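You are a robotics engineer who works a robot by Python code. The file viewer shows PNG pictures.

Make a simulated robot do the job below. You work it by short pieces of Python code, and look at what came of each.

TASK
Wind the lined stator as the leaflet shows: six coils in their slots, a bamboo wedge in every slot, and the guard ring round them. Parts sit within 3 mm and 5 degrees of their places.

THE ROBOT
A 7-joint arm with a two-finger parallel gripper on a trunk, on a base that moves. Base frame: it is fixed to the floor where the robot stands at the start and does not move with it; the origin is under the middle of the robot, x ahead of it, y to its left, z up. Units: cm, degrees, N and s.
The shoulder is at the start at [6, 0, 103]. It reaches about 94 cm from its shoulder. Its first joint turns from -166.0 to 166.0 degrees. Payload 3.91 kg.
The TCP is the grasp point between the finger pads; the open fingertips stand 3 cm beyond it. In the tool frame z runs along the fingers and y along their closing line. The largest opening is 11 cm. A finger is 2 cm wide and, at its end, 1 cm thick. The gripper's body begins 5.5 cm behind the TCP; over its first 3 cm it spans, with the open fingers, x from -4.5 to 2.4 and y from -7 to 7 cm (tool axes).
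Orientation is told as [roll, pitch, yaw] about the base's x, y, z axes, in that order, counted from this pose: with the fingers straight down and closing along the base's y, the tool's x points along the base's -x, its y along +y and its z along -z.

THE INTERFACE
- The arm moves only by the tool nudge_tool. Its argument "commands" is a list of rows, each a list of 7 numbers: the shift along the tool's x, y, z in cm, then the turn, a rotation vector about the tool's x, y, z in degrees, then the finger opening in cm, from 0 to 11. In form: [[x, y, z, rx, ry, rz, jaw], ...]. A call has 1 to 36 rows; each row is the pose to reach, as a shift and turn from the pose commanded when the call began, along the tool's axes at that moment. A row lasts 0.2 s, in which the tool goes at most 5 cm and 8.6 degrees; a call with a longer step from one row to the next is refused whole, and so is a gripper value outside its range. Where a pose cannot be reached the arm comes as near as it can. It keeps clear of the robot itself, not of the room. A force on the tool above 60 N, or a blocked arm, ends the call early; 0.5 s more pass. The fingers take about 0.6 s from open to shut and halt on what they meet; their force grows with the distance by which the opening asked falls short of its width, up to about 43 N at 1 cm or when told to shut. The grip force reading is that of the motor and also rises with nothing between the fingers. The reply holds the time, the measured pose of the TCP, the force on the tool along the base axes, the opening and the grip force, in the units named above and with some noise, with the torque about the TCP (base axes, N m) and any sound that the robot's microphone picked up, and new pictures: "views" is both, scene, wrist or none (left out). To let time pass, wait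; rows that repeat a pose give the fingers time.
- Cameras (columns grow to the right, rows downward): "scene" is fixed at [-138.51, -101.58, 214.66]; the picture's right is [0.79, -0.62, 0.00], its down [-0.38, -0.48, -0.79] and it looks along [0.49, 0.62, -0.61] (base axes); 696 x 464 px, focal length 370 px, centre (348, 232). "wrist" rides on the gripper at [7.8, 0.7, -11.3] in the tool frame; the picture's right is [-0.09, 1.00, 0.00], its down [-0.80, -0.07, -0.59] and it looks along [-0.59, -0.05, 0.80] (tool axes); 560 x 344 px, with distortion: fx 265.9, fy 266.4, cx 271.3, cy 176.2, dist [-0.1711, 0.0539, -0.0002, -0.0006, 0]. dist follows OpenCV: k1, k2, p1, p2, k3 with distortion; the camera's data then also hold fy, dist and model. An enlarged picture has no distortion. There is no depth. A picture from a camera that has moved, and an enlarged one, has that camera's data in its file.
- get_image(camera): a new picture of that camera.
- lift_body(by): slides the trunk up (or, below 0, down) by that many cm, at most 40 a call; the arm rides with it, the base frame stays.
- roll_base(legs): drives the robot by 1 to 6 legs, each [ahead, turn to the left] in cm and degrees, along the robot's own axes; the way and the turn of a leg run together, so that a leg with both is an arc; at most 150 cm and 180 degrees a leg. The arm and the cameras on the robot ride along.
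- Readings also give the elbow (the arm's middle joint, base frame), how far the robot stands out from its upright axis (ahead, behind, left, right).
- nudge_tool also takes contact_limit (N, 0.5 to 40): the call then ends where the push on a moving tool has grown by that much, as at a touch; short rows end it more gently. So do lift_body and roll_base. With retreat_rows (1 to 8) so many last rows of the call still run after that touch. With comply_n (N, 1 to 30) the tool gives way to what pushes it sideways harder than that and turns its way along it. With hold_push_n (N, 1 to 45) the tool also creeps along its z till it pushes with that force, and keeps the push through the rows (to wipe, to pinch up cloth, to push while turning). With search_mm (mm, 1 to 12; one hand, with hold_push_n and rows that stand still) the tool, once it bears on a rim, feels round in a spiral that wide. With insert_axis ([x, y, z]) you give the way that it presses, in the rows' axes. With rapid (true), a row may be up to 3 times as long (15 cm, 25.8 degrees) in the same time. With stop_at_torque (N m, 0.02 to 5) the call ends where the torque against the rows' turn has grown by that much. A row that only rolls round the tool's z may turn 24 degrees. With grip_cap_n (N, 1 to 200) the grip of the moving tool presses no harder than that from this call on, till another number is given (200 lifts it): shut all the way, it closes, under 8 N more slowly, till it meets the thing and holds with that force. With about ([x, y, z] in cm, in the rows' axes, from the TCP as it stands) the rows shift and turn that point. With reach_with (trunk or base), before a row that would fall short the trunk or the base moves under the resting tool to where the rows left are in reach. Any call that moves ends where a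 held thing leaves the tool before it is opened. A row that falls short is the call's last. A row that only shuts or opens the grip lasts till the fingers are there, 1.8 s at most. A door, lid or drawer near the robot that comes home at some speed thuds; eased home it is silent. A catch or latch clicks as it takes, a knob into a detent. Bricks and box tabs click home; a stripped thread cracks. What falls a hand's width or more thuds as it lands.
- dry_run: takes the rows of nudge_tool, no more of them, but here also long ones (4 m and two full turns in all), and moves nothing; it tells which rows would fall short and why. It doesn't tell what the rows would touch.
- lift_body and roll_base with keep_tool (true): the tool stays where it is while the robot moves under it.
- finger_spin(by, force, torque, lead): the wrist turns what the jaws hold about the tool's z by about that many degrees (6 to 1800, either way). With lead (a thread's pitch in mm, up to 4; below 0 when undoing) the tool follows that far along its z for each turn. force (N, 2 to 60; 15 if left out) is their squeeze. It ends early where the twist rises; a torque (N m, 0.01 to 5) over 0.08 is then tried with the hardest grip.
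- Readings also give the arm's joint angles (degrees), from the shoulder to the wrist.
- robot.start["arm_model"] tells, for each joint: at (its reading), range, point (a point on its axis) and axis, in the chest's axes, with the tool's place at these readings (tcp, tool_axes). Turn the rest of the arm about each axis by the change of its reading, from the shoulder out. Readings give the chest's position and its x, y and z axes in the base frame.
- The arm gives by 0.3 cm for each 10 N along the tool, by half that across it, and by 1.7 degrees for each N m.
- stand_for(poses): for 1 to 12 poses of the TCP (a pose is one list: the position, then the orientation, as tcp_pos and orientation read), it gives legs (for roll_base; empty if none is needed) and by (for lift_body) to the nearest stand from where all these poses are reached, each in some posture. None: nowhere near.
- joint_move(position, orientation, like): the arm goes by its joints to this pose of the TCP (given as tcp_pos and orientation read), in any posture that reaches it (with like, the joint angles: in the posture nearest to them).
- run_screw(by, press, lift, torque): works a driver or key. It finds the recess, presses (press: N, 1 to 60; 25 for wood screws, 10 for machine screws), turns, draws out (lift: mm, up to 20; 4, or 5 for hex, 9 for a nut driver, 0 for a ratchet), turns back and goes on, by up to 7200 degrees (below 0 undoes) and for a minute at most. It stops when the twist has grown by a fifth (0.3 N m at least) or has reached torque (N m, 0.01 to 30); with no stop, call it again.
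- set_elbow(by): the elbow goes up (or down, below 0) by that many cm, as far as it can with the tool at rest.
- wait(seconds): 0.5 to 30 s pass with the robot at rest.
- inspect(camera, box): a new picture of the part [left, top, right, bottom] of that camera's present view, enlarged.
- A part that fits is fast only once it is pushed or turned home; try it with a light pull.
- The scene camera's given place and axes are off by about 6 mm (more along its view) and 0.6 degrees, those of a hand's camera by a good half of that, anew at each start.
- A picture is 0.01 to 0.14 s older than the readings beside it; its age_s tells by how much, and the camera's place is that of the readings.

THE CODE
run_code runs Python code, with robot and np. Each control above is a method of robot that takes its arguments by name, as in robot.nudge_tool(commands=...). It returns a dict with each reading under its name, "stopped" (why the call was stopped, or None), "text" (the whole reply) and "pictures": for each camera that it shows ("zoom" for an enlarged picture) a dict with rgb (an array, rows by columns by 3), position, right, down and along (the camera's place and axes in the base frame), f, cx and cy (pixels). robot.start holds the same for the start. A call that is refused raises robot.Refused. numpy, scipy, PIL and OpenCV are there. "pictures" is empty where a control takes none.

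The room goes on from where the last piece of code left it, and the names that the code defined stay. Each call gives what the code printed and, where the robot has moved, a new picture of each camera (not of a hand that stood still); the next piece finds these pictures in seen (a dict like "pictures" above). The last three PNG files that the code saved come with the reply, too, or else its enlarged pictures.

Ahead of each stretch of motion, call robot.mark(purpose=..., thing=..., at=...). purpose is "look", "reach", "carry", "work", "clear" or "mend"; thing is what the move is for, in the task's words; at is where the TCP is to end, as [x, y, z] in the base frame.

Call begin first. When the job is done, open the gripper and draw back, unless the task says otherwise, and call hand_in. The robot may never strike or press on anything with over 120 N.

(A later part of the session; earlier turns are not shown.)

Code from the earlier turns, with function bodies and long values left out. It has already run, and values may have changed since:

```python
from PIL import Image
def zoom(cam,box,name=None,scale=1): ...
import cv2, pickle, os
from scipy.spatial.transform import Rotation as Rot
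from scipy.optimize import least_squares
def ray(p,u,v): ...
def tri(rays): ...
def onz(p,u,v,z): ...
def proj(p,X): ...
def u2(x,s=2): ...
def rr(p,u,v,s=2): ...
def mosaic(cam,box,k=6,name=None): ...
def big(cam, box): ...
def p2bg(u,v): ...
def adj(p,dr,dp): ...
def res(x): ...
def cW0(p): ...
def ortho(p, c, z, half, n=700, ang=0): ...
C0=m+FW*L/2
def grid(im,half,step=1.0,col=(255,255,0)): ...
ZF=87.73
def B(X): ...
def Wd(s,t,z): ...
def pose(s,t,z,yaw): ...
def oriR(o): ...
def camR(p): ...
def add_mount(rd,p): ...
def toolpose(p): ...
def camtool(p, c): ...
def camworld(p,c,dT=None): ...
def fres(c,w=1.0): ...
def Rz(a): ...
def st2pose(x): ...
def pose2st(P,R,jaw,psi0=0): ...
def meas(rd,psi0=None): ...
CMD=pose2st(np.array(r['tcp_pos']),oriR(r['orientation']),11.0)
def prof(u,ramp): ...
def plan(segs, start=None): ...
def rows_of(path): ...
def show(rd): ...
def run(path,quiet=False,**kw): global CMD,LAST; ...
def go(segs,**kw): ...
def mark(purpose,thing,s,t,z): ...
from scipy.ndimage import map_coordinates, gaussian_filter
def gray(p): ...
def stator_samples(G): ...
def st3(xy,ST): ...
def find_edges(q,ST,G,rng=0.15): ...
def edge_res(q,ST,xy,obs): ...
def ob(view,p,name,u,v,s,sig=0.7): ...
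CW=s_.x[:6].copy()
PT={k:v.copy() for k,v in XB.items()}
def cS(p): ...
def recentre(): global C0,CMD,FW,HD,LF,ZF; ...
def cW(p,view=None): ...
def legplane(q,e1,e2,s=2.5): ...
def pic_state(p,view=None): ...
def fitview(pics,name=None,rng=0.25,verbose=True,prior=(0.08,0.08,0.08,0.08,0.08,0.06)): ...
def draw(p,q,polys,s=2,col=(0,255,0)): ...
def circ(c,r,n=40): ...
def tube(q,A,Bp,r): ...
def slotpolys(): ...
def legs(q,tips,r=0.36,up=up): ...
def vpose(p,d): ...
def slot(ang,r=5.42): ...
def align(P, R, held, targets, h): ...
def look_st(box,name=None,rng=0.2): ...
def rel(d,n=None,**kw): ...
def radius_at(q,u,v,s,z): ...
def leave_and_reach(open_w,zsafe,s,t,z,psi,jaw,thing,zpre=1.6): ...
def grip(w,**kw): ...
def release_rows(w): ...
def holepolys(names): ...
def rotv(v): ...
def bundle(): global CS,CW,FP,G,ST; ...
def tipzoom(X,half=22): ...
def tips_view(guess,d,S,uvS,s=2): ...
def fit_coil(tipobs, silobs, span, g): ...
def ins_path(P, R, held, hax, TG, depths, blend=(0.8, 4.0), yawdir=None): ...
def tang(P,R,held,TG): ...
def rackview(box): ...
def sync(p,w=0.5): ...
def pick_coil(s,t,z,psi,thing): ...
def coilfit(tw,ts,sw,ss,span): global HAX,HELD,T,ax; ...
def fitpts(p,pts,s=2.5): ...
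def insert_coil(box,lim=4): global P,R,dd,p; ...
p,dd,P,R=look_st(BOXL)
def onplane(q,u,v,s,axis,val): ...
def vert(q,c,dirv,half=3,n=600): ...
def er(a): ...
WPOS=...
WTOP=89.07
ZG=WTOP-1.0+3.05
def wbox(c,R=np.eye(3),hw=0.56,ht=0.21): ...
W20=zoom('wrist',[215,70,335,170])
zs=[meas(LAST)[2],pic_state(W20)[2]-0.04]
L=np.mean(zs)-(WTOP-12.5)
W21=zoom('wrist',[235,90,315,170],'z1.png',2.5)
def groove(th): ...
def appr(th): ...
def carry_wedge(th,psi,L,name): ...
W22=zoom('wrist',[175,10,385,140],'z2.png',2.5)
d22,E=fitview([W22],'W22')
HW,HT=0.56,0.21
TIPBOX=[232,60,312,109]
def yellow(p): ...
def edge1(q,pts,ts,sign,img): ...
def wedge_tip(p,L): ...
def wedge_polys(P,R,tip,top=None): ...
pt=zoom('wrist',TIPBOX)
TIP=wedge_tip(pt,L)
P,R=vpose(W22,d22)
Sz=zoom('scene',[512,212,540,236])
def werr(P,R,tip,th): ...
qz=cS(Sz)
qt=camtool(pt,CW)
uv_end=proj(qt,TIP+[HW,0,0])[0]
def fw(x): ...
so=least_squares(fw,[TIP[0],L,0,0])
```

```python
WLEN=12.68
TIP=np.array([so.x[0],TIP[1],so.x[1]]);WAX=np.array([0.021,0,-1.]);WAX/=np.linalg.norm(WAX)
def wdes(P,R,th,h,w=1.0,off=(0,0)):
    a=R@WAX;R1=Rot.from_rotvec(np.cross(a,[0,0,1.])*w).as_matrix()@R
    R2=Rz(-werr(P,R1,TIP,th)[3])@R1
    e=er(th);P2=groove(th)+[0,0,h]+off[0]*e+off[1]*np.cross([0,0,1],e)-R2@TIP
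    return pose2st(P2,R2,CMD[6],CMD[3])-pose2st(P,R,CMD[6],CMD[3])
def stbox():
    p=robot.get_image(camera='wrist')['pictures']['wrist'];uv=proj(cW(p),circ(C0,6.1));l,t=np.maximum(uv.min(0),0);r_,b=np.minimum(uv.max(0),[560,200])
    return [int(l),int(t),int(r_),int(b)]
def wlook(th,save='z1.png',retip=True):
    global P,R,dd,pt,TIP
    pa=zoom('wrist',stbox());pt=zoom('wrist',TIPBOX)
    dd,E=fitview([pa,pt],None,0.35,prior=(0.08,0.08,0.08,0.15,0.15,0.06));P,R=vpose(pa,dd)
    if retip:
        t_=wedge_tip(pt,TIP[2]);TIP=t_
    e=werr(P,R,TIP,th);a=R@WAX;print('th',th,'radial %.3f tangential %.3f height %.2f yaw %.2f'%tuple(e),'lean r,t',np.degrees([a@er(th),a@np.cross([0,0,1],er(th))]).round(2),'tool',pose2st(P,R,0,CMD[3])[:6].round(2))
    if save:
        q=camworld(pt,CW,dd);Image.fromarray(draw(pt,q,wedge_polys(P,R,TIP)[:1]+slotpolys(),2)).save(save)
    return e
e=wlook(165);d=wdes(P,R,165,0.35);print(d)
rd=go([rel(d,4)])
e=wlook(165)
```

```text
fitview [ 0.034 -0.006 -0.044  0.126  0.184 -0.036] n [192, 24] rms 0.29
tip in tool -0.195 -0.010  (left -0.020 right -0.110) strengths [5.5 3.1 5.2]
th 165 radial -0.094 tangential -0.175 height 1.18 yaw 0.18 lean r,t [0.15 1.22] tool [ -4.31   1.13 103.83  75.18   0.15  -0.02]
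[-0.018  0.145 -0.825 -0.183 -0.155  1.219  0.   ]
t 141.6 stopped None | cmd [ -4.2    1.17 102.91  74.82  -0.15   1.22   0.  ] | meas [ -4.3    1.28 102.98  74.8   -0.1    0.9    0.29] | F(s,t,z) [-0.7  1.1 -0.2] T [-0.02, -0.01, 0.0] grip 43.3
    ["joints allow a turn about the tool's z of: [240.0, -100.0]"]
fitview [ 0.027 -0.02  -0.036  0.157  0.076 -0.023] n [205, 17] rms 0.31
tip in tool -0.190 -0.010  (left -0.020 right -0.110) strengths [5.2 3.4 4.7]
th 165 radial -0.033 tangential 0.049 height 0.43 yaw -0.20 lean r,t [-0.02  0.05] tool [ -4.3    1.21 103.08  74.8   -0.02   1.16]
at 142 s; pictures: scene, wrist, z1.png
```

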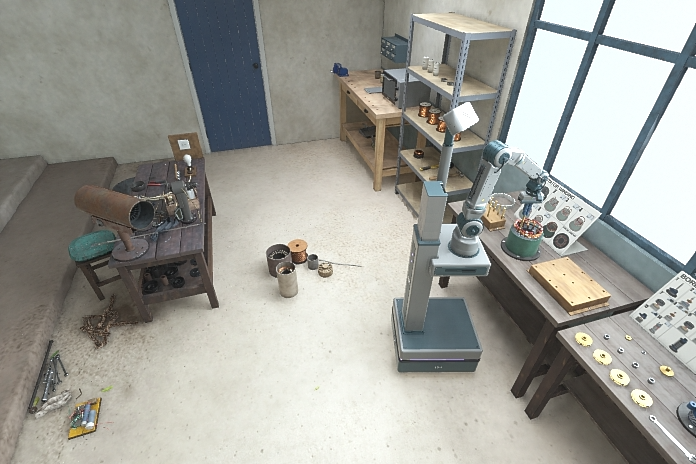

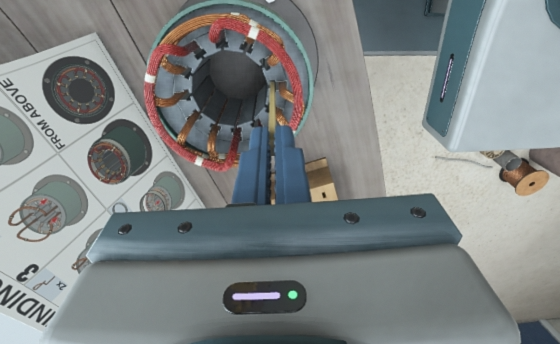

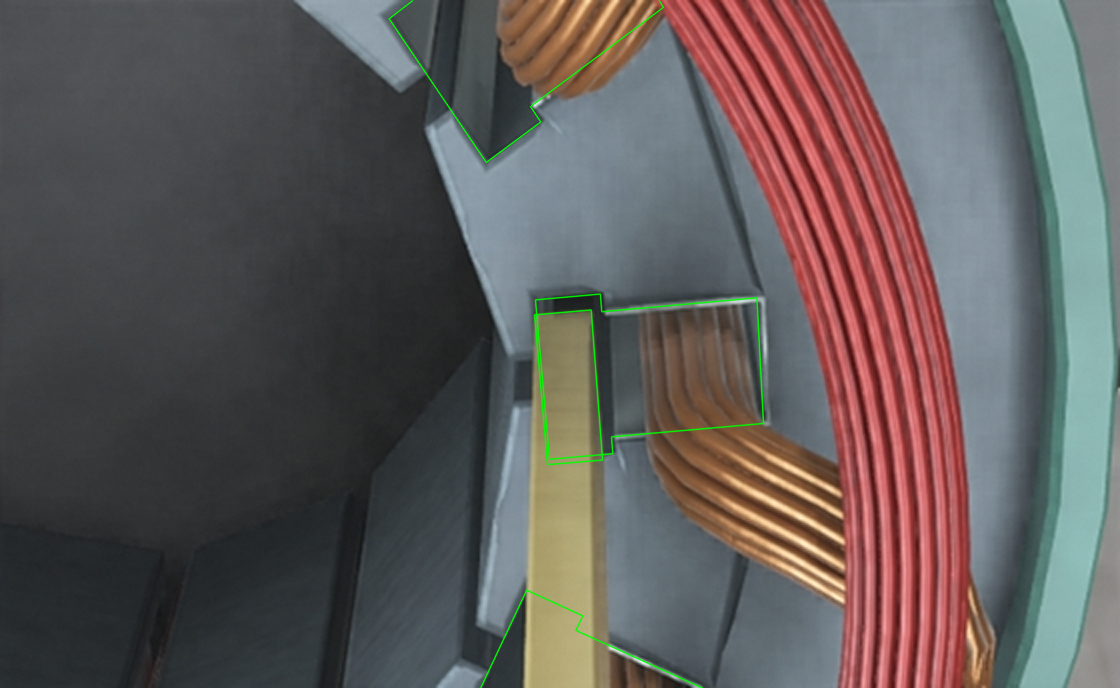

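```python
d=wdes(P,R,165,0.15,w=0);print(d)
rd=go([rel(d,2)])
e=wlook(165)
```

```text
[-0.02   0.056 -0.28   0.204 -0.     0.     0.   ]
t 142.4 stopped None | cmd [ -4.22   1.23 102.63  75.02  -0.15   1.22   0.  ] | meas [ -4.24   1.19 102.68  74.8   -0.1    0.9    0.29] | F(s,t,z) [-0.  -0.5 -0.2] T [-0.02, 0.03, 0.03] grip 43.4
    ["joints allow a turn about the tool's z of: [240.0, -100.0]"]
fitview [ 0.029 -0.021 -0.038  0.15   0.179 -0.031] n [201, 15] rms 0.3
tip in tool -0.190 -0.010  (left -0.020 right -0.110) strengths [4.6 3.4 4.4]
th 165 radial -0.085 tangential 0.008 height 0.18 yaw -0.21 lean r,t [-0.05  0.09] tool [ -4.24   1.22 102.83  74.79  -0.05   1.11]
at 142 s; pictures: scene, wrist, z1.png
```

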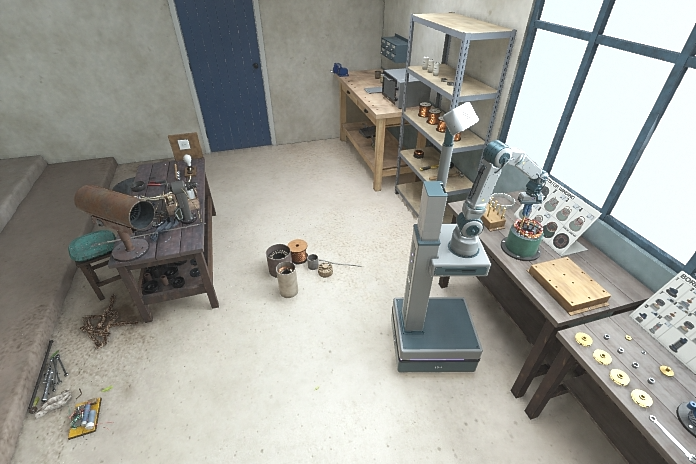

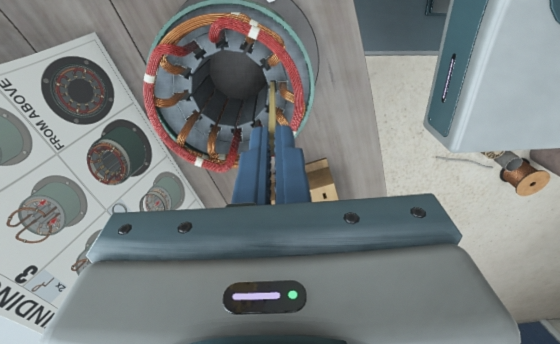

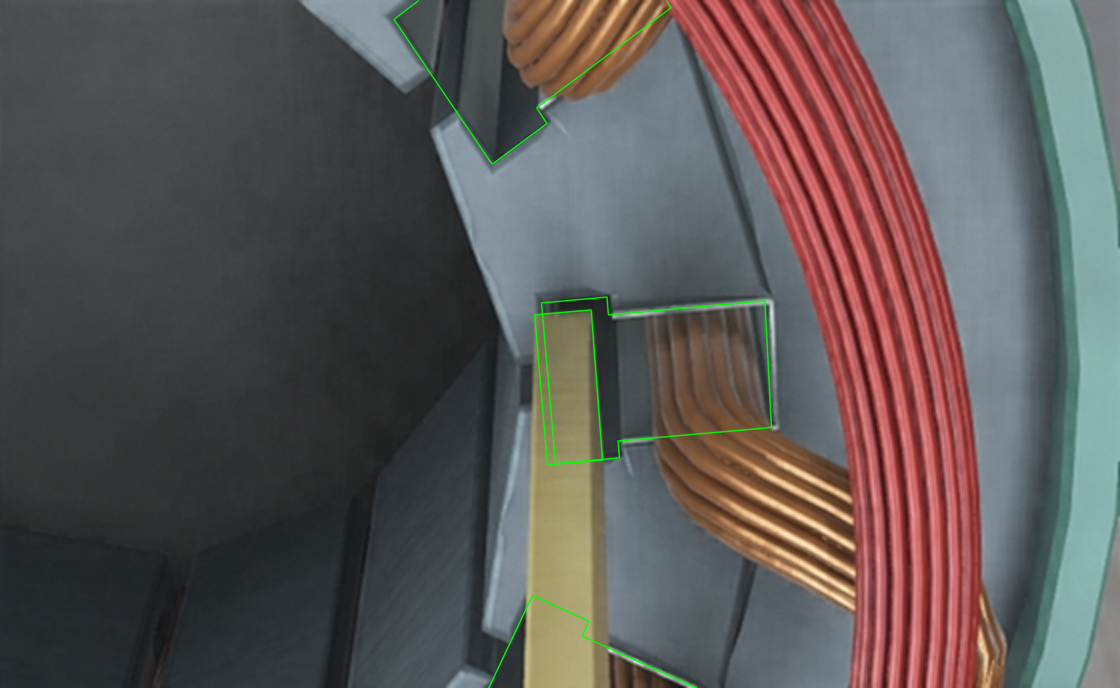

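```python
d=wdes(P,R,165,0.14,w=0);d[3]=0;print(d)
rd=go([rel(d,1)])
e=wlook(165)
```

```text
[-0.08   0.03  -0.036  0.     0.     0.     0.   ]
t 142.9 stopped None | cmd [ -4.3    1.26 102.6   75.02  -0.15   1.22   0.  ] | meas [ -4.24   1.34 102.67  74.8   -0.1    0.9    0.29] | F(s,t,z) [-0.9 -0.8  0. ] T [0.05, 0.03, 0.02] grip 43.0
    ["joints allow a turn about the tool's z of: [240.0, -100.0]"]
fitview [ 0.011 -0.041  0.029  0.214  0.093  0.041] n [183, 19] rms 0.29
tip in tool -0.190 -0.010  (left -0.020 right -0.110) strengths [6.1 3.5 4.4]
th 165 radial 0.008 tangential -0.030 height 0.12 yaw -0.23 lean r,t [-0.03  0.17] tool [ -4.33   1.27 102.77  74.77  -0.03   1.03]
at 143 s; pictures: scene, wrist, z1.png
```

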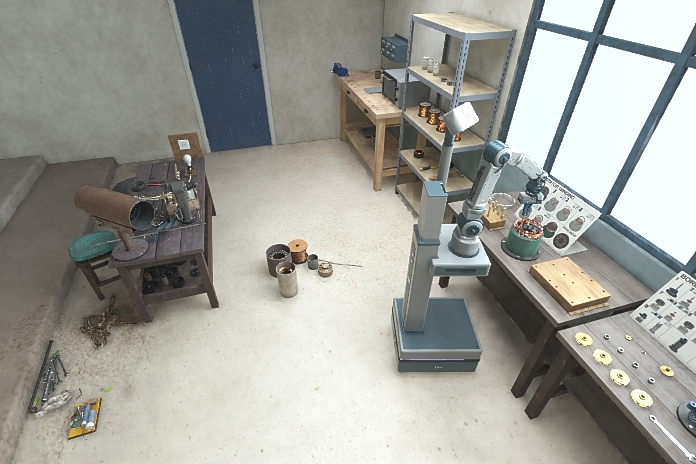

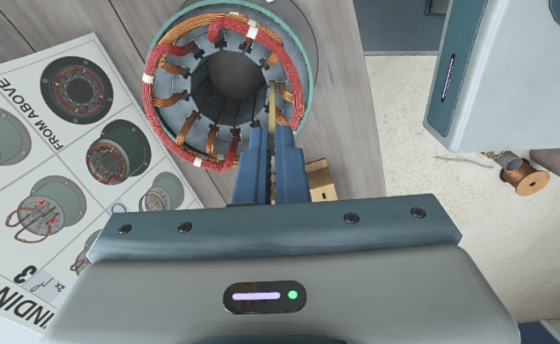

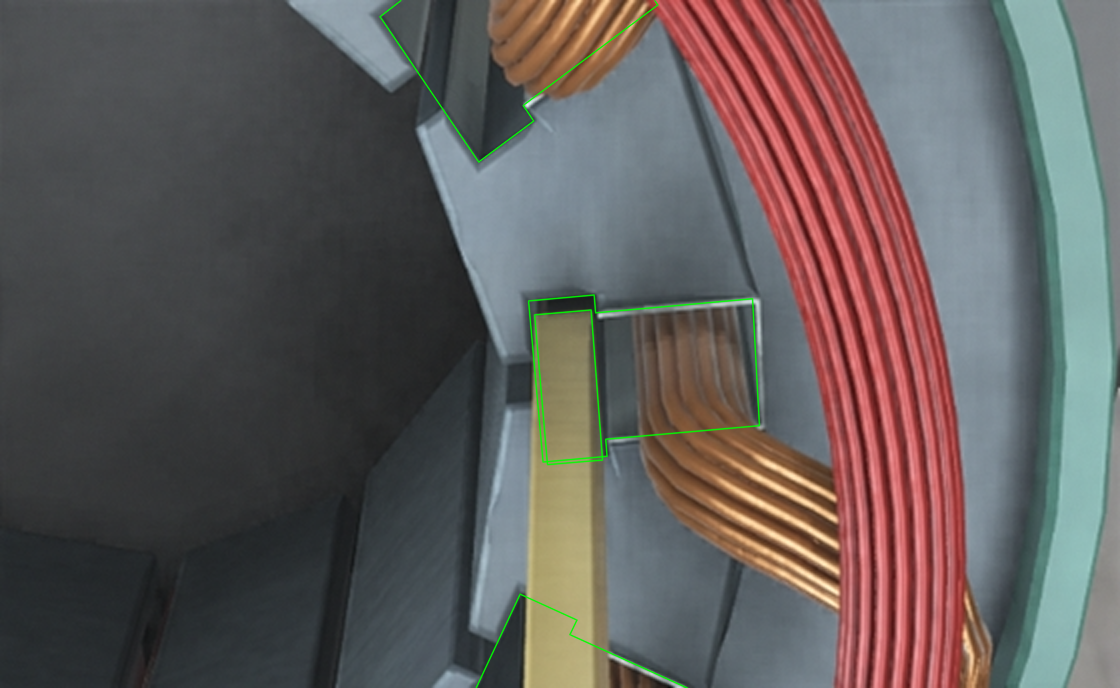

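```python
FH={0:3.35,1:2.45,2:4.65}
def kind(th): return {15:0,45:1,75:2,105:2,135:1,165:0}[th%180]
def winsert(th,lim=4,corr=1.0):
    e=werr(P,R,TIP,th);dep=TIP[2]-3.05-FH[kind(th)]
    hs=np.r_[e[2]-0.1,e[2]-0.25,e[2]-0.45,e[2]-0.75,e[2]-1.15]
    hs=np.r_[hs,np.linspace(hs[-1],-dep+0.3,int(np.ceil((hs[-1]+dep-0.3)/0.5))+1)[1:],-dep+0.08,-dep]
    path=[]
    for h in hs:
        w=np.clip((-h-0.6)/3,0,1);d=wdes(P,R,th,h,w)
        if w==0: d[:2]*=corr
        d[3]*=w;path.append(CMD+d)
    return run(np.array(path),contact_limit=lim)
rd=winsert(165)
e=wlook(165,save=None,retip=False)
_=zoom('wrist',[140,40,340,200],'z1.png',2.5);_=zoom('scene',[506,212,557,246],'z2.png',2)
```

```text
t 147.3 stopped None | cmd [-4.3   1.27 94.3  75.25 -0.13  1.39  0.  ] | meas [-4.22  1.45 94.52 75.1  -0.1   1.4   0.29] | F(s,t,z) [-0.4 -0.3  1.6] T [0.03, -0.01, 0.0] grip 43.2
    ["joints allow a turn about the tool's z of: [250.0, -170.0]"]
fitview [ 0.03  -0.029 -0.025 -0.025  0.159  0.079] n [142, 11] rms 0.33
th 165 radial -0.005 tangential 0.021 height -8.04 yaw 0.26 lean r,t [ 0.03 -0.32] tool [-4.31  1.34 94.62 75.26  0.03  1.53]
at 147 s; pictures: scene, wrist, z1.png, z2.png
```

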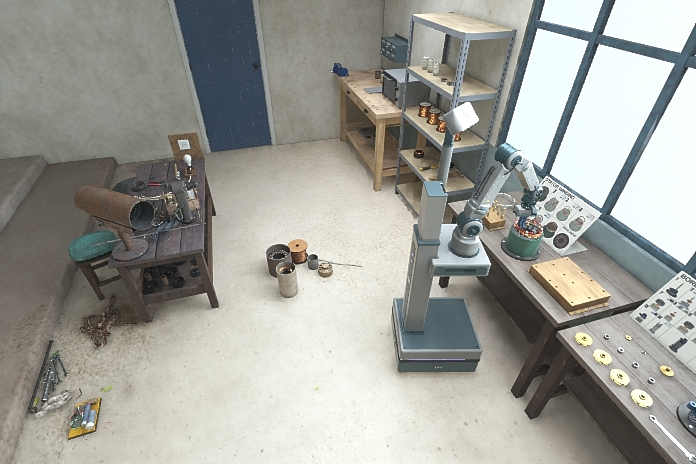

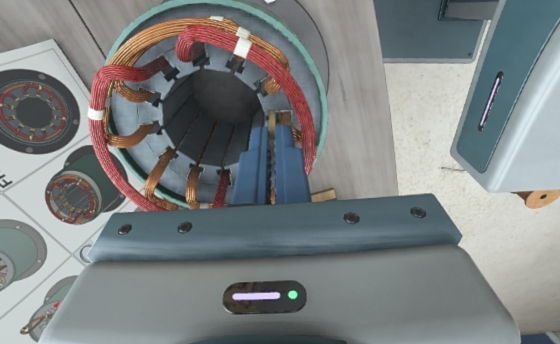

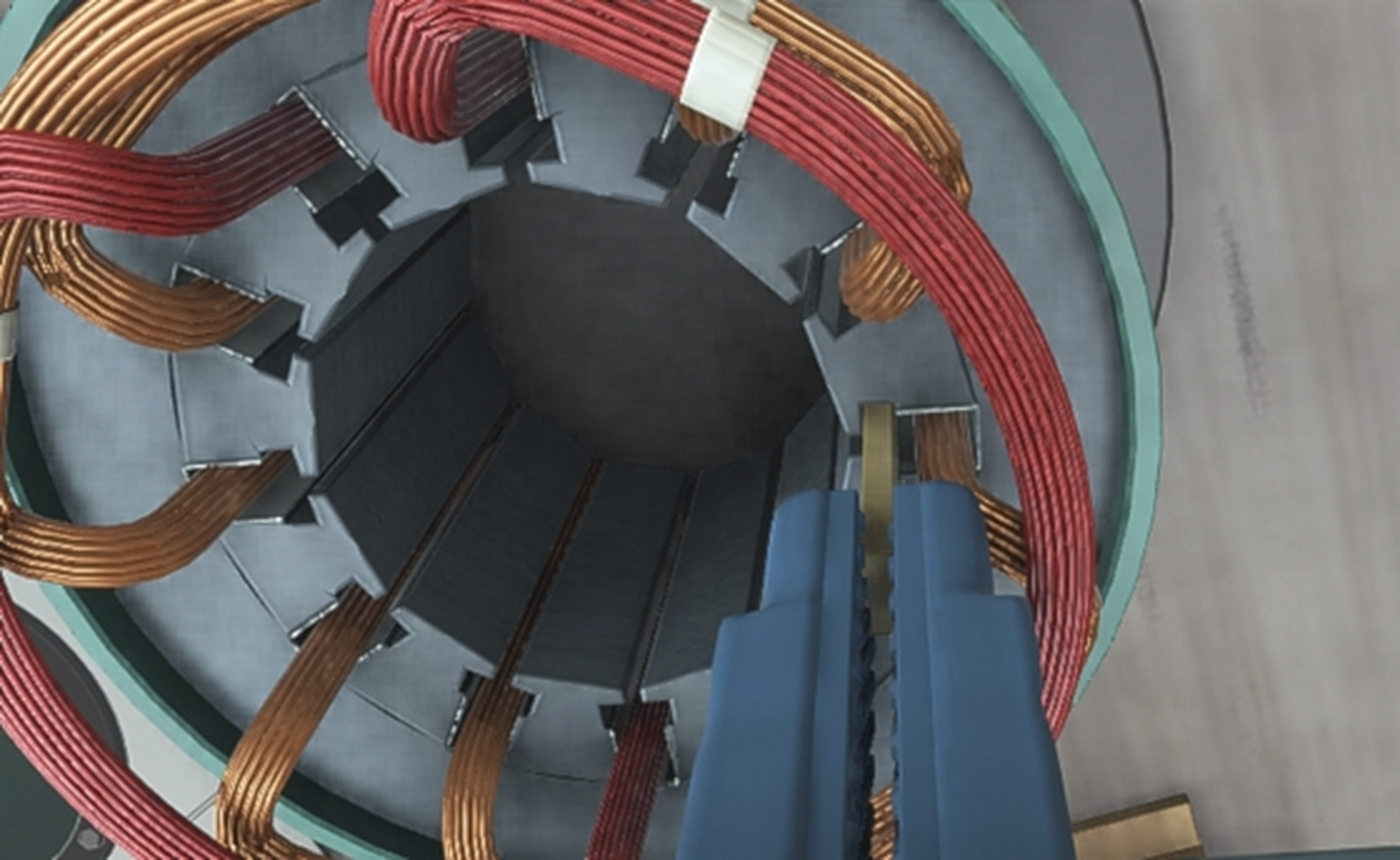

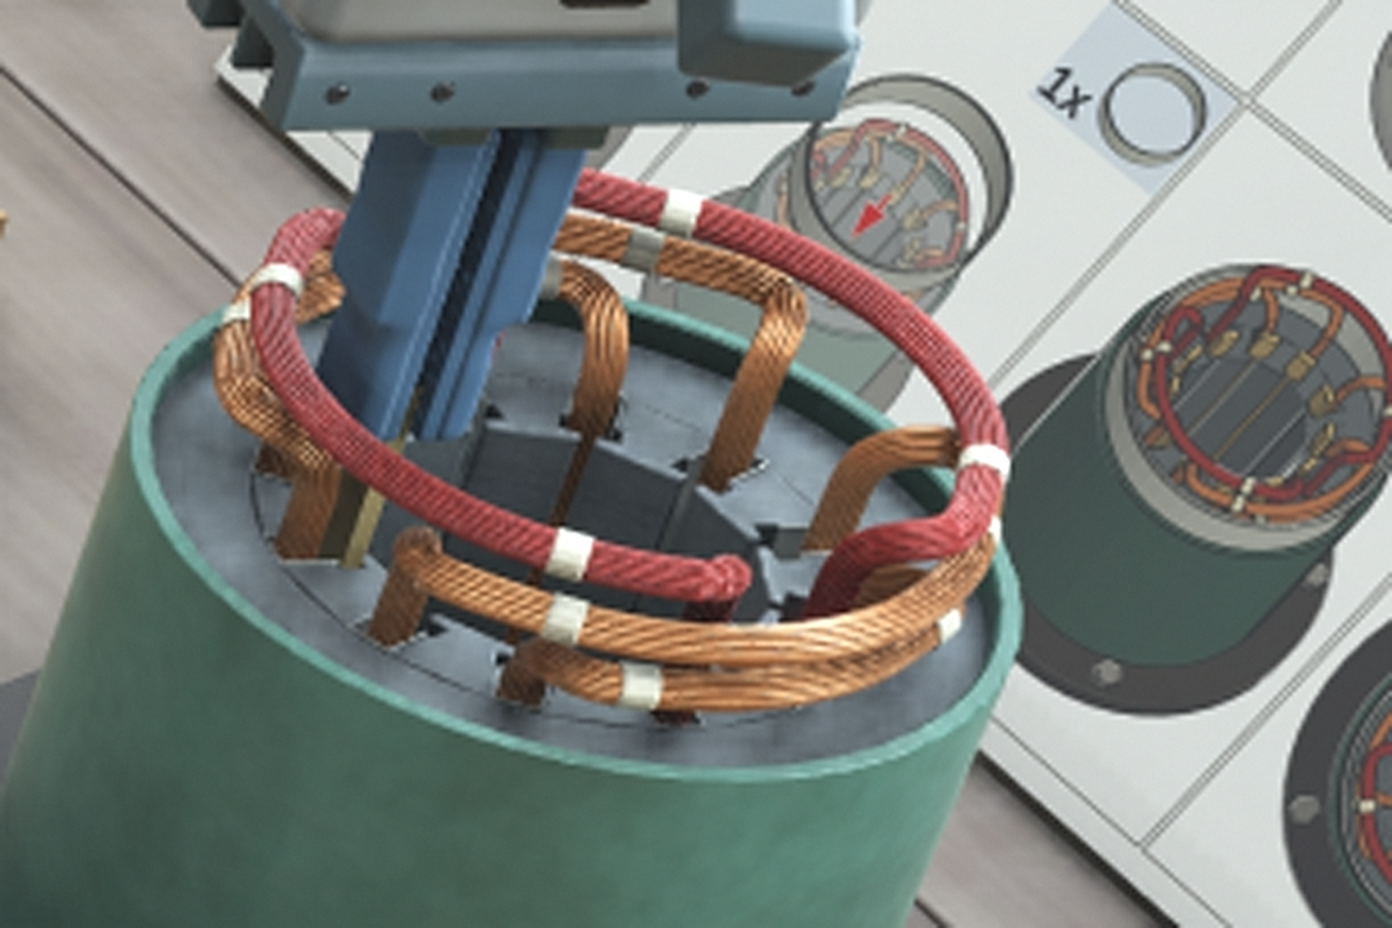

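```python
mark('clear','bamboo wedge 1',CMD[0],CMD[1],98)
rd=grip(0.85)
pw=zoom('wrist',[232,90,312,139]);q=camworld(pw,CW,dd)
def wtop(th,h):
    e=er(th);return wbox(groove(th)+[0,0,h],np.c_[np.cross([0,0,1],e),e,[0,0,1]],HW,HT)
Image.fromarray(draw(pw,q,[wtop(165,1.68)],2)).save('z1.png')
pz=zoom('scene',[506,212,557,246]);Image.fromarray(draw(pz,cS(pz),[wtop(165,1.68)],2)).save('z2.png')
```

```text
t 147.9 stopped None | cmd [-4.3   1.27 94.3  75.25 -0.13  1.39  0.85] | meas [-4.24  1.46 94.5  75.1  -0.1   1.4   0.76] | F(s,t,z) [ 0.7 -0.3  0. ] T [0.01, 0.0, -0.01] grip 0.0
    ['mean force: [0.77, -0.79, 0.57]', "joints allow a turn about the tool's z of: [250.0, -170.0]"]
at 148 s; pictures: scene, wrist, z1.png, z2.png
```

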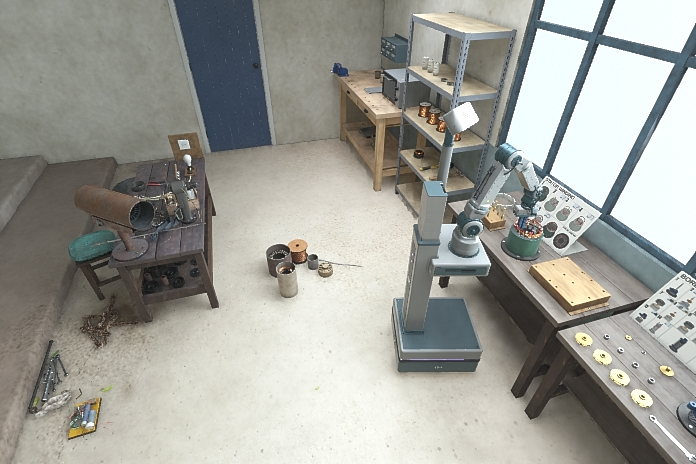

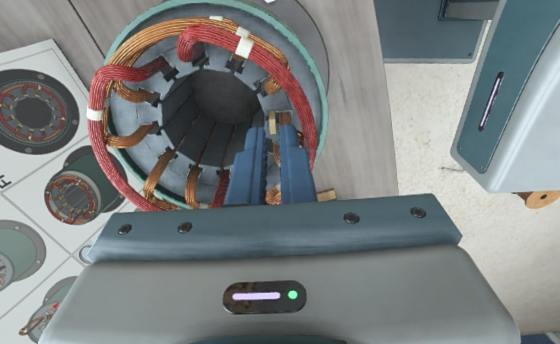

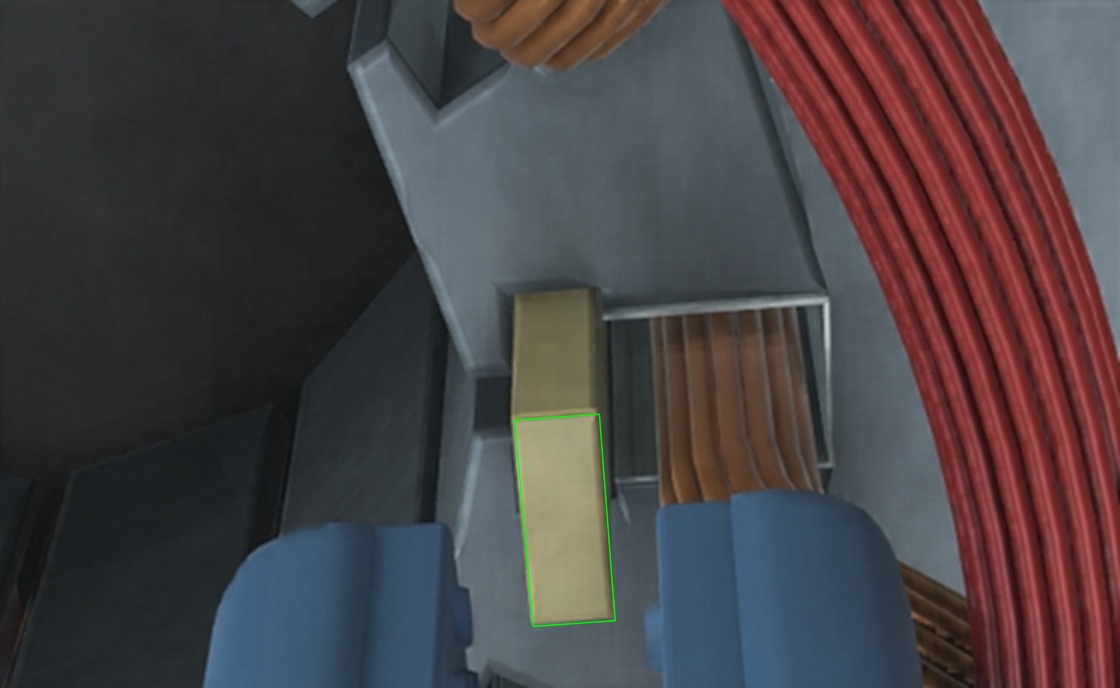

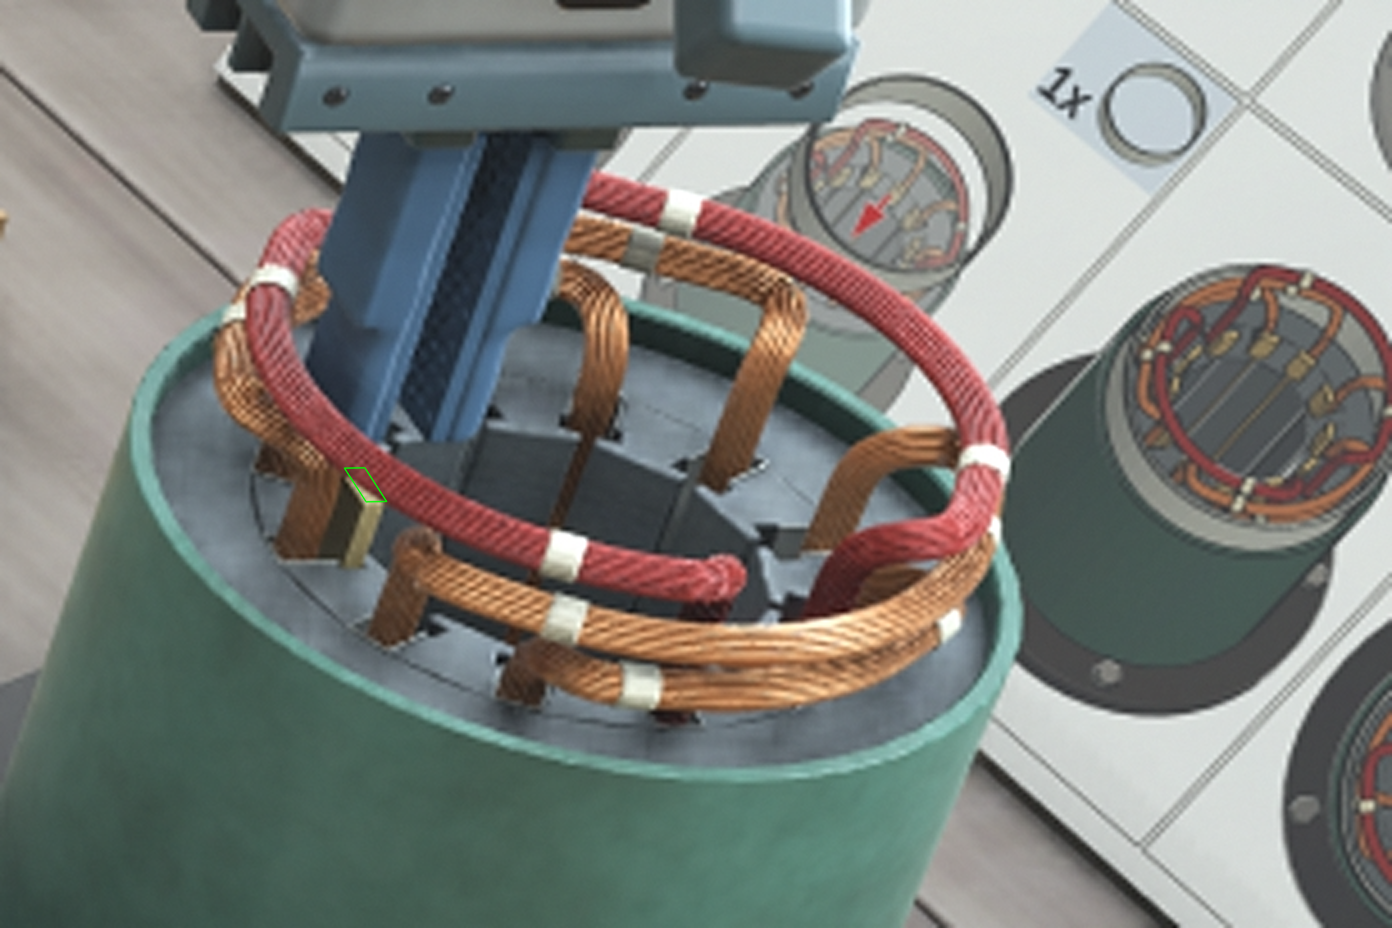

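```python
WLEN=12.7;FH={0:3.6,1:3.6,2:4.65}
ORDER=['w6','w12','w5','w11','w4','w10','w3','w9','w2','w8','w1','w7']
SLOTS=[(165,75),(345,75),(135,45),(315,45),(105,15),(285,15),(75,-15),(255,-15),(45,-45),(225,-45),(15,-75),(195,-75)]
def resync():
    m=meas(LAST);v=pose2st(P,R,0,CMD[3]);CMD[:4]=0.5*(m+v)[:4]
def top_in_tool(p,z,y0=0.0,rng=0.45):
    q=camtool(p,CW);ts=np.arange(-rng,rng+1e-4,0.005);o=np.ones_like(ts);a=p['rgb'].astype(np.float32);best=None
    pr=0
    for y in(-0.06,-0.02,0.02,0.06):
        uv=proj(q,np.c_[HW+ts,(y0+y)*o,z*o]);pr=pr+np.array([map_coordinates(a[...,c],[uv[:,1],uv[:,0]],order=1) for c in range(3)])/4
    g_=np.abs(gaussian_filter(pr[1]-pr[2],3,order=1,mode='nearest'))+0.5*np.abs(gaussian_filter(pr.mean(0),3,order=1,mode='nearest'))
    j=np.argmax(g_[6:-6])+6;return ts[j],g_[j]
def side_in_tool(p,x0,z):
    q=camtool(p,CW);ts=np.arange(-0.7,0.7001,0.005);o=np.ones_like(ts);a=p['rgb'].astype(np.float32);img=a[...,1]-a[...,0];pr=0
    for dz in(1.5,2,2.5,3,3.5):
        uv=proj(q,np.c_[(x0+HW)*o,ts,(z+dz)*o]);pr=pr+map_coordinates(img,[uv[:,1],uv[:,0]],order=1)/5
    k=np.convolve(pr,np.r_[-np.ones(21),np.ones(84)/2,-np.ones(21)],'same');k[:65]=k[-65:]=-1e9;return ts[np.argmax(k)]
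def fetch(i,inward):
    global L,GRIPPIC
    th,psi=SLOTS[i];s,t=WPOS[ORDER[i]];pp=90 if psi>0 else -90;name='bamboo wedge %d'%(i+1)
    mark('reach',name,s,t,ZG)
    path=plan([dict(s=CMD[0]+inward[0],t=CMD[1]+inward[1],n=2),dict(z=98,n=5,ov=2),dict(s=s,t=t,psi=pp,a=0,b=0,jaw=2.0,ov=1),dict(z=ZG+0.1,n=7,ov=3)])
    low=path[:,2]-3.05<WTOP+0.4;assert (np.hypot(path[low,0]-s,path[low,1]-t)<0.1).all()
    rd=run(path);assert not rd['stopped']
    m=meas(rd);pg=zoom('wrist',[232,90,312,170]);z=[m[2],pic_state(pg)[2]-0.04]
    zt=np.mean(z)-WTOP;x0,_=top_in_tool(pg,zt);y0=side_in_tool(pg,x0,zt);x0,st=top_in_tool(pg,zt,y0)
    sg=1 if pp<0 else -1;seen_s,seen_t=s-sg*y0,t-sg*x0
    print('at the rack: top in tool %.2f %.2f; by picture s,t %.2f %.2f; by reading %.2f %.2f'%(x0,y0,seen_s,seen_t,m[0],m[1]))
    GRIPPIC=draw(pg,camtool(pg,CW),[wbox(np.array([x0,y0,zt]),np.eye(3),HW,HT)],1.3)
    assert abs(seen_s-m[0])<0.3 and abs(y0)<0.6
    CMD[:4]=[0.7*seen_s+0.3*m[0],0.5*(seen_t+m[1]) if abs(seen_t-m[1])<0.25 else m[1],np.mean(z),m[3]]
    if abs(CMD[0]-s)>0.1 or abs(CMD[1]-t)>0.25:
        rd=go([dict(s=s,t=t,n=1)],quiet=True);z.append(meas(rd)[2])
    rd=grip(0);assert 0.2<rd['width']<0.45
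    z.append(meas(rd)[2]);z.append(pic_state(zoom('wrist',[232,90,312,170]))[2]-0.04)
    L=np.mean(z)-(WTOP-WLEN);print('L',L.round(3),np.round(z,2));CMD[2]=np.mean(z)
    rd=carry_wedge(th,psi,L,name);assert not rd['stopped']
def measure_held(th):
    global TIP,WAX,TOPPIC
    TIP=np.array([0,0,L]);WAX=np.array([0,0,-1.])
    pg=zoom('wrist',[232,115,312,164]);xt,st=top_in_tool(pg,L-WLEN)
    TIP=wedge_tip(zoom('wrist',TIPBOX),L);WAX=np.array([(xt-TIP[0])/WLEN,0,-1]);print('top x %.3f (%.1f) tilt %.2f'%(xt,st,np.degrees(WAX[0])));WAX/=np.linalg.norm(WAX)
    TOPPIC=draw(pg,camtool(pg,CW),[wbox(np.array([xt,0,L-WLEN]),np.eye(3),HW,HT)],1.3)
    Image.fromarray(np.vstack([GRIPPIC,TOPPIC])).save('z2.png')
    return wlook(th)
resync();CMD[4:6]=[-0.1,1.4]
def inward(th,k): return -k*np.array([np.cos(np.radians(th)),np.sin(np.radians(th))])
fetch(1,inward(165,0.25));e=measure_held(345)
pz=zoom('scene',[506,206,566,246]);Image.fromarray(draw(pz,cS(pz),wedge_polys(P,R,TIP,TIP+WAX*WLEN),2)).save('z3.png')
```

```text
t 151.8 stopped None | cmd [ 1.48 22.48 91.22 90.    0.    0.    2.  ] | meas [ 1.55 22.49 91.12 89.9  -0.2   0.2   1.97] | F(s,t,z) [0.  0.  0.4] T [-0.01, -0.01, -0.01] grip 0.0
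    ["joints allow a turn about the tool's z of: [280.0, -160.0]"]
at the rack: top in tool 0.02 -0.01; by picture s,t 1.47 22.50; by reading 1.55 22.49
t 152.3 stopped None | cmd [ 1.5  22.49 91.12 89.9   0.    0.    0.  ] | meas [ 1.57 22.5  91.1  89.9  -0.2   0.3   0.29] | F(s,t,z) [0.6 0.  0.3] T [-0.02, -0.01, 0.03] grip 43.2
    ['mean force: [0.35, 0.05, 0.21]', "joints allow a turn about the tool's z of: [280.0, -160.0]"]
L 14.74 [91.12 91.12 91.1  91.1 ]
t 156.9 stopped None | cmd [  4.18  -1.03 104.12  75.     0.     0.     0.  ] | meas [  4.1   -0.94 104.17  75.2    0.    -0.1    0.29] | F(s,t,z) [ 0.  -0.6  0.5] T [-0.02, 0.04, 0.04] grip 42.4
    ["joints allow a turn about the tool's z of: [250.0, -160.0]"]
tip in tool -0.250 0.000  (left -0.020 right -0.115) strengths [4.  2.6 3.5]
top x -0.020 (1.6) tilt 1.04
fitview [ 0.021 -0.007 -0.001  0.103  0.131  0.003] n [205, 26] rms 0.38
tip in tool -0.250 0.000  (left -0.020 right -0.115) strengths [4.  2.5 3.2]
th 345 radial -0.189 tangential 0.193 height 1.40 yaw 0.21 lean r,t [-0.11 -0.89] tool [  4.13  -1.13 104.22  75.21   0.11   0.14]
at 157 s; pictures: scene, wrist, z2.png, z1.png, z3.png
```

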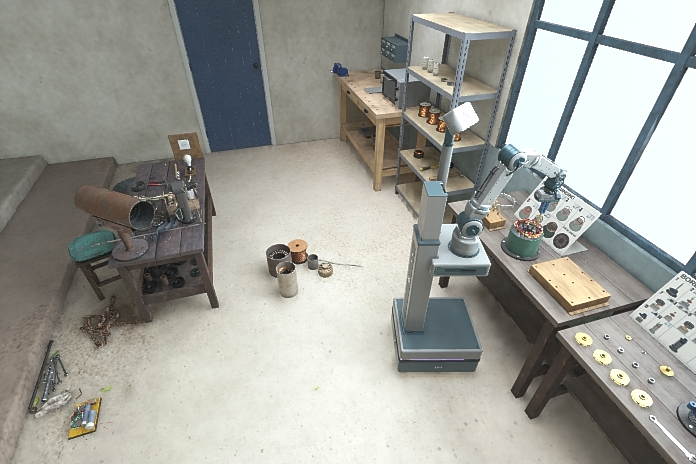

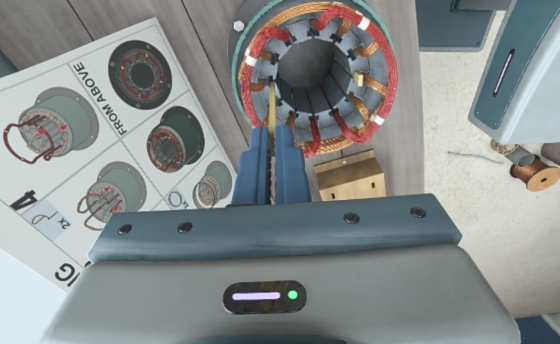

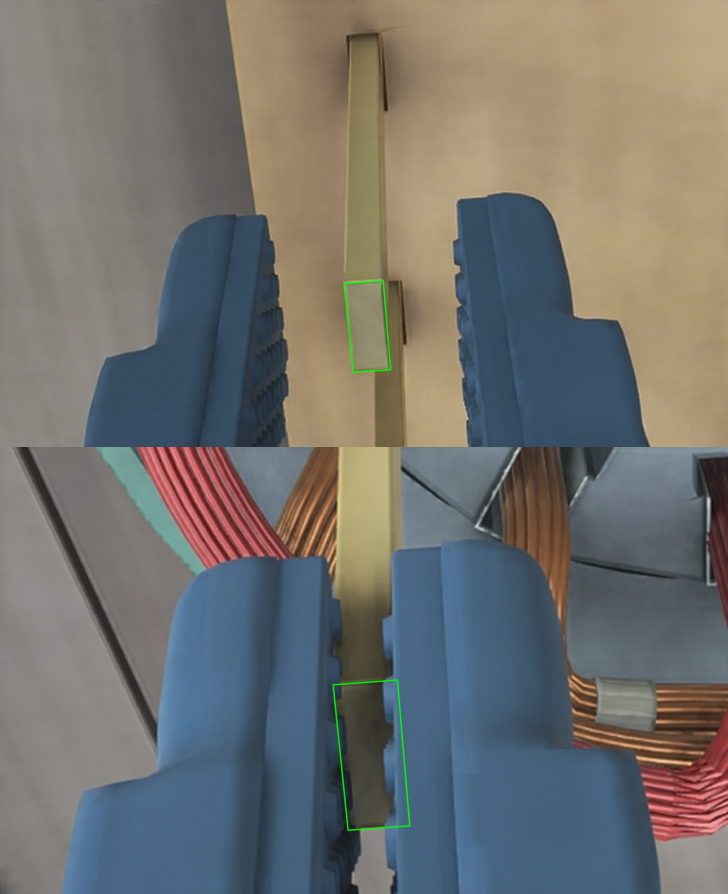

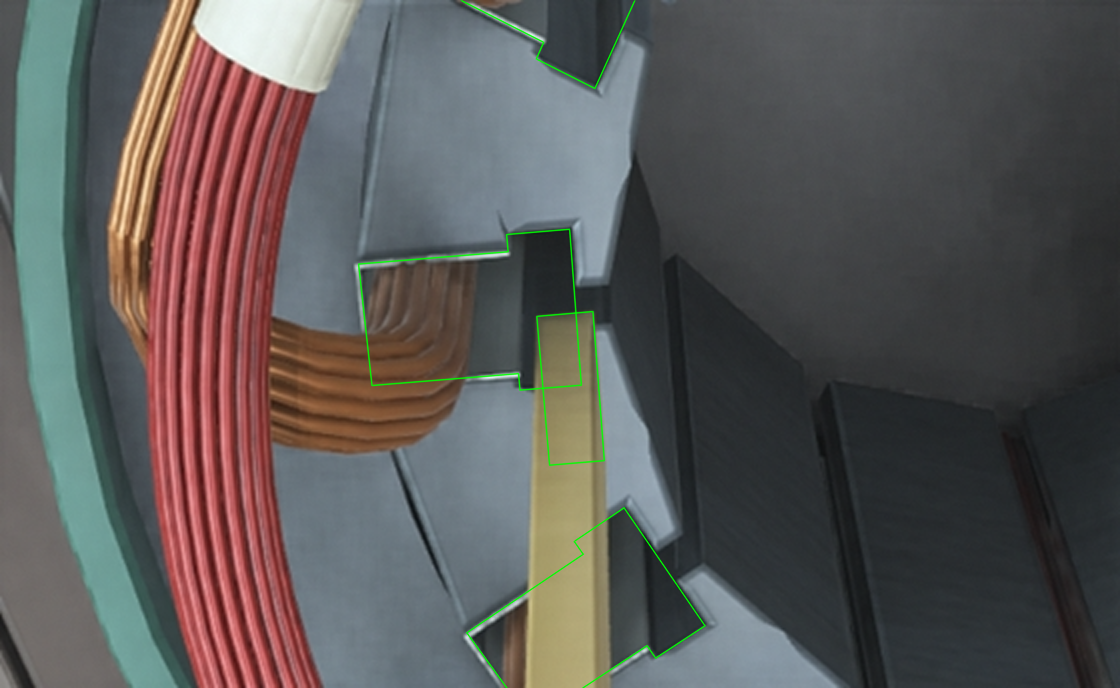

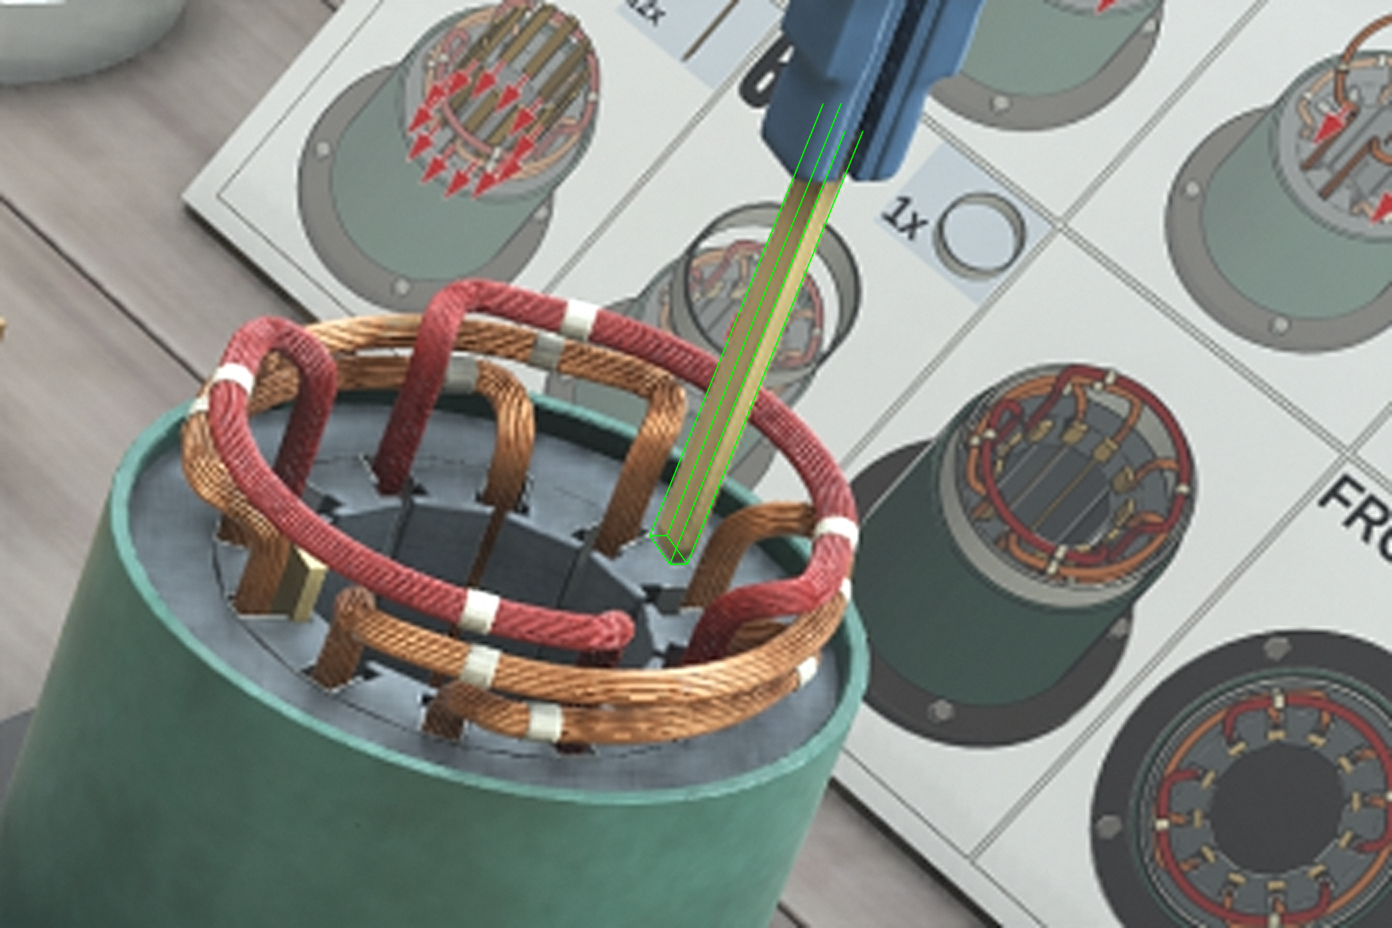

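```python
def servo(th,first=True,maxit=5):
    if first:
        rd=go([rel(wdes(P,R,th,0.27),4)],quiet=True);assert not rd['stopped']
    for it in range(maxit+1):
        e=wlook(th)
        if abs(e[0])<=0.035 and abs(e[1])<=0.04 and e[2]<0.32 and abs(e[3])<1.2: return True
        if it==maxit or abs(e[0])>0.4 or abs(e[1])>0.4: return False
        d=wdes(P,R,th,min(e[2],max(0.14,e[2]-0.25)) if e[2]>0.05 else 0.12,w=0)
        if abs(e[3])<0.7: d[3]=0
        rd=go([rel(d,1)],quiet=True)
def release(th,name):
    global P,R,dd
    e=wlook(th,save=None,retip=False)
    if e[2]>-5.5: print('NOT DEEP ENOUGH');return False
    resync();mark('clear',name,CMD[0],CMD[1],98)
    k=inward(th,0.12 if kind(th)<2 else 0.0)
    rd=run(np.array([CMD+np.r_[k,0,0,0,0,0.8]]*(2 if kind(th)<2 else 1)))
    pa=zoom('wrist',stbox());dd,E=fitview([pa],None,0.35,prior=(0.08,0.08,0.08,0.15,0.15,0.06));P,R=vpose(pa,dd)
    pw=zoom('wrist',[232,85,312,134]);Image.fromarray(draw(pw,camworld(pw,CW,dd),[wtop(th,1.7)],2)).save('z3.png')
    return True
def place(i):
    th=SLOTS[i][0]
    if not servo(th): print('NOT CENTRED');return False
    rd=winsert(th)
    return release(th,'bamboo wedge %d'%(i+1))
ok=place(1);print(ok)
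```

```text
fitview [ 0.045 -0.001  0.002  0.14   0.196  0.164] n [208, 24] rms 0.41
tip in tool -0.250 -0.005  (left -0.030 right -0.125) strengths [2.3 2.7 3.3]
th 345 radial -0.055 tangential 0.179 height 0.24 yaw -0.30 lean r,t [ 0.1  -0.22] tool [  4.35  -1.02 103.05  74.7   -0.1    0.82]
fitview [ 0.036 -0.019  0.015  0.205  0.204  0.043] n [204, 16] rms 0.38
tip in tool -0.250 0.000  (left -0.025 right -0.010) strengths [2.3 3.6 2.4]
th 345 radial 0.065 tangential -0.132 height 0.16 yaw -0.33 lean r,t [-0.02 -0.19] tool [  4.36  -1.34 102.98  74.67   0.02   0.85]
fitview [ 0.039 -0.012  0.007  0.178  0.159  0.081] n [205, 19] rms 0.39
tip in tool -0.255 -0.007  (left -0.020 right -0.115) strengths [2.4 2.8 3.2]
th 345 radial -0.038 tangential 0.003 height 0.14 yaw -0.28 lean r,t [-0.02 -0.11] tool [  4.29  -1.16 102.96  74.72   0.02   0.93]
fitview [ 0.038 -0.011  0.009  0.186  0.158  0.077] n [214, 17] rms 0.38
tip in tool -0.250 -0.007  (left -0.020 right -0.115) strengths [2.2 2.6 3. ]
th 345 radial -0.023 tangential 0.007 height 0.12 yaw -0.28 lean r,t [-0.01 -0.11] tool [  4.31  -1.16 102.94  74.72   0.01   0.93]
t 161.2 stopped stopped in row 6: the force on the tool changed by as much as was asked; the commanded pose now lies on the row's line, as far along as the tool got | cmd [  4.44  -1.07 102.25  74.6   -0.1    0.6    0.  ] | meas [  4.44  -1.07 102.25  74.6   -0.1    0.6    0.29] | F(s,t,z) [-0.1  0.2  1.6] T [0.11, -0.14, 0.02] grip 43.0
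    ["joints allow a turn about the tool's z of: [250.0, -110.0]", "stopped in row 6: the force on the tool changed by as much as was asked; the commanded pose now lies on the row's line, as far along as the tool got"]
fitview [ 0.027 -0.004  0.052  0.119  0.14   0.111] n [203, 21] rms 0.39
th 345 radial 0.102 tangential 0.137 height -0.51 yaw -0.27 lean r,t [-0.08 -0.43] tool [  4.43  -1.14 102.31  74.73   0.08   0.61]
NOT DEEP ENOUGH
False
at 161 s; pictures: scene, wrist, z1.png
```

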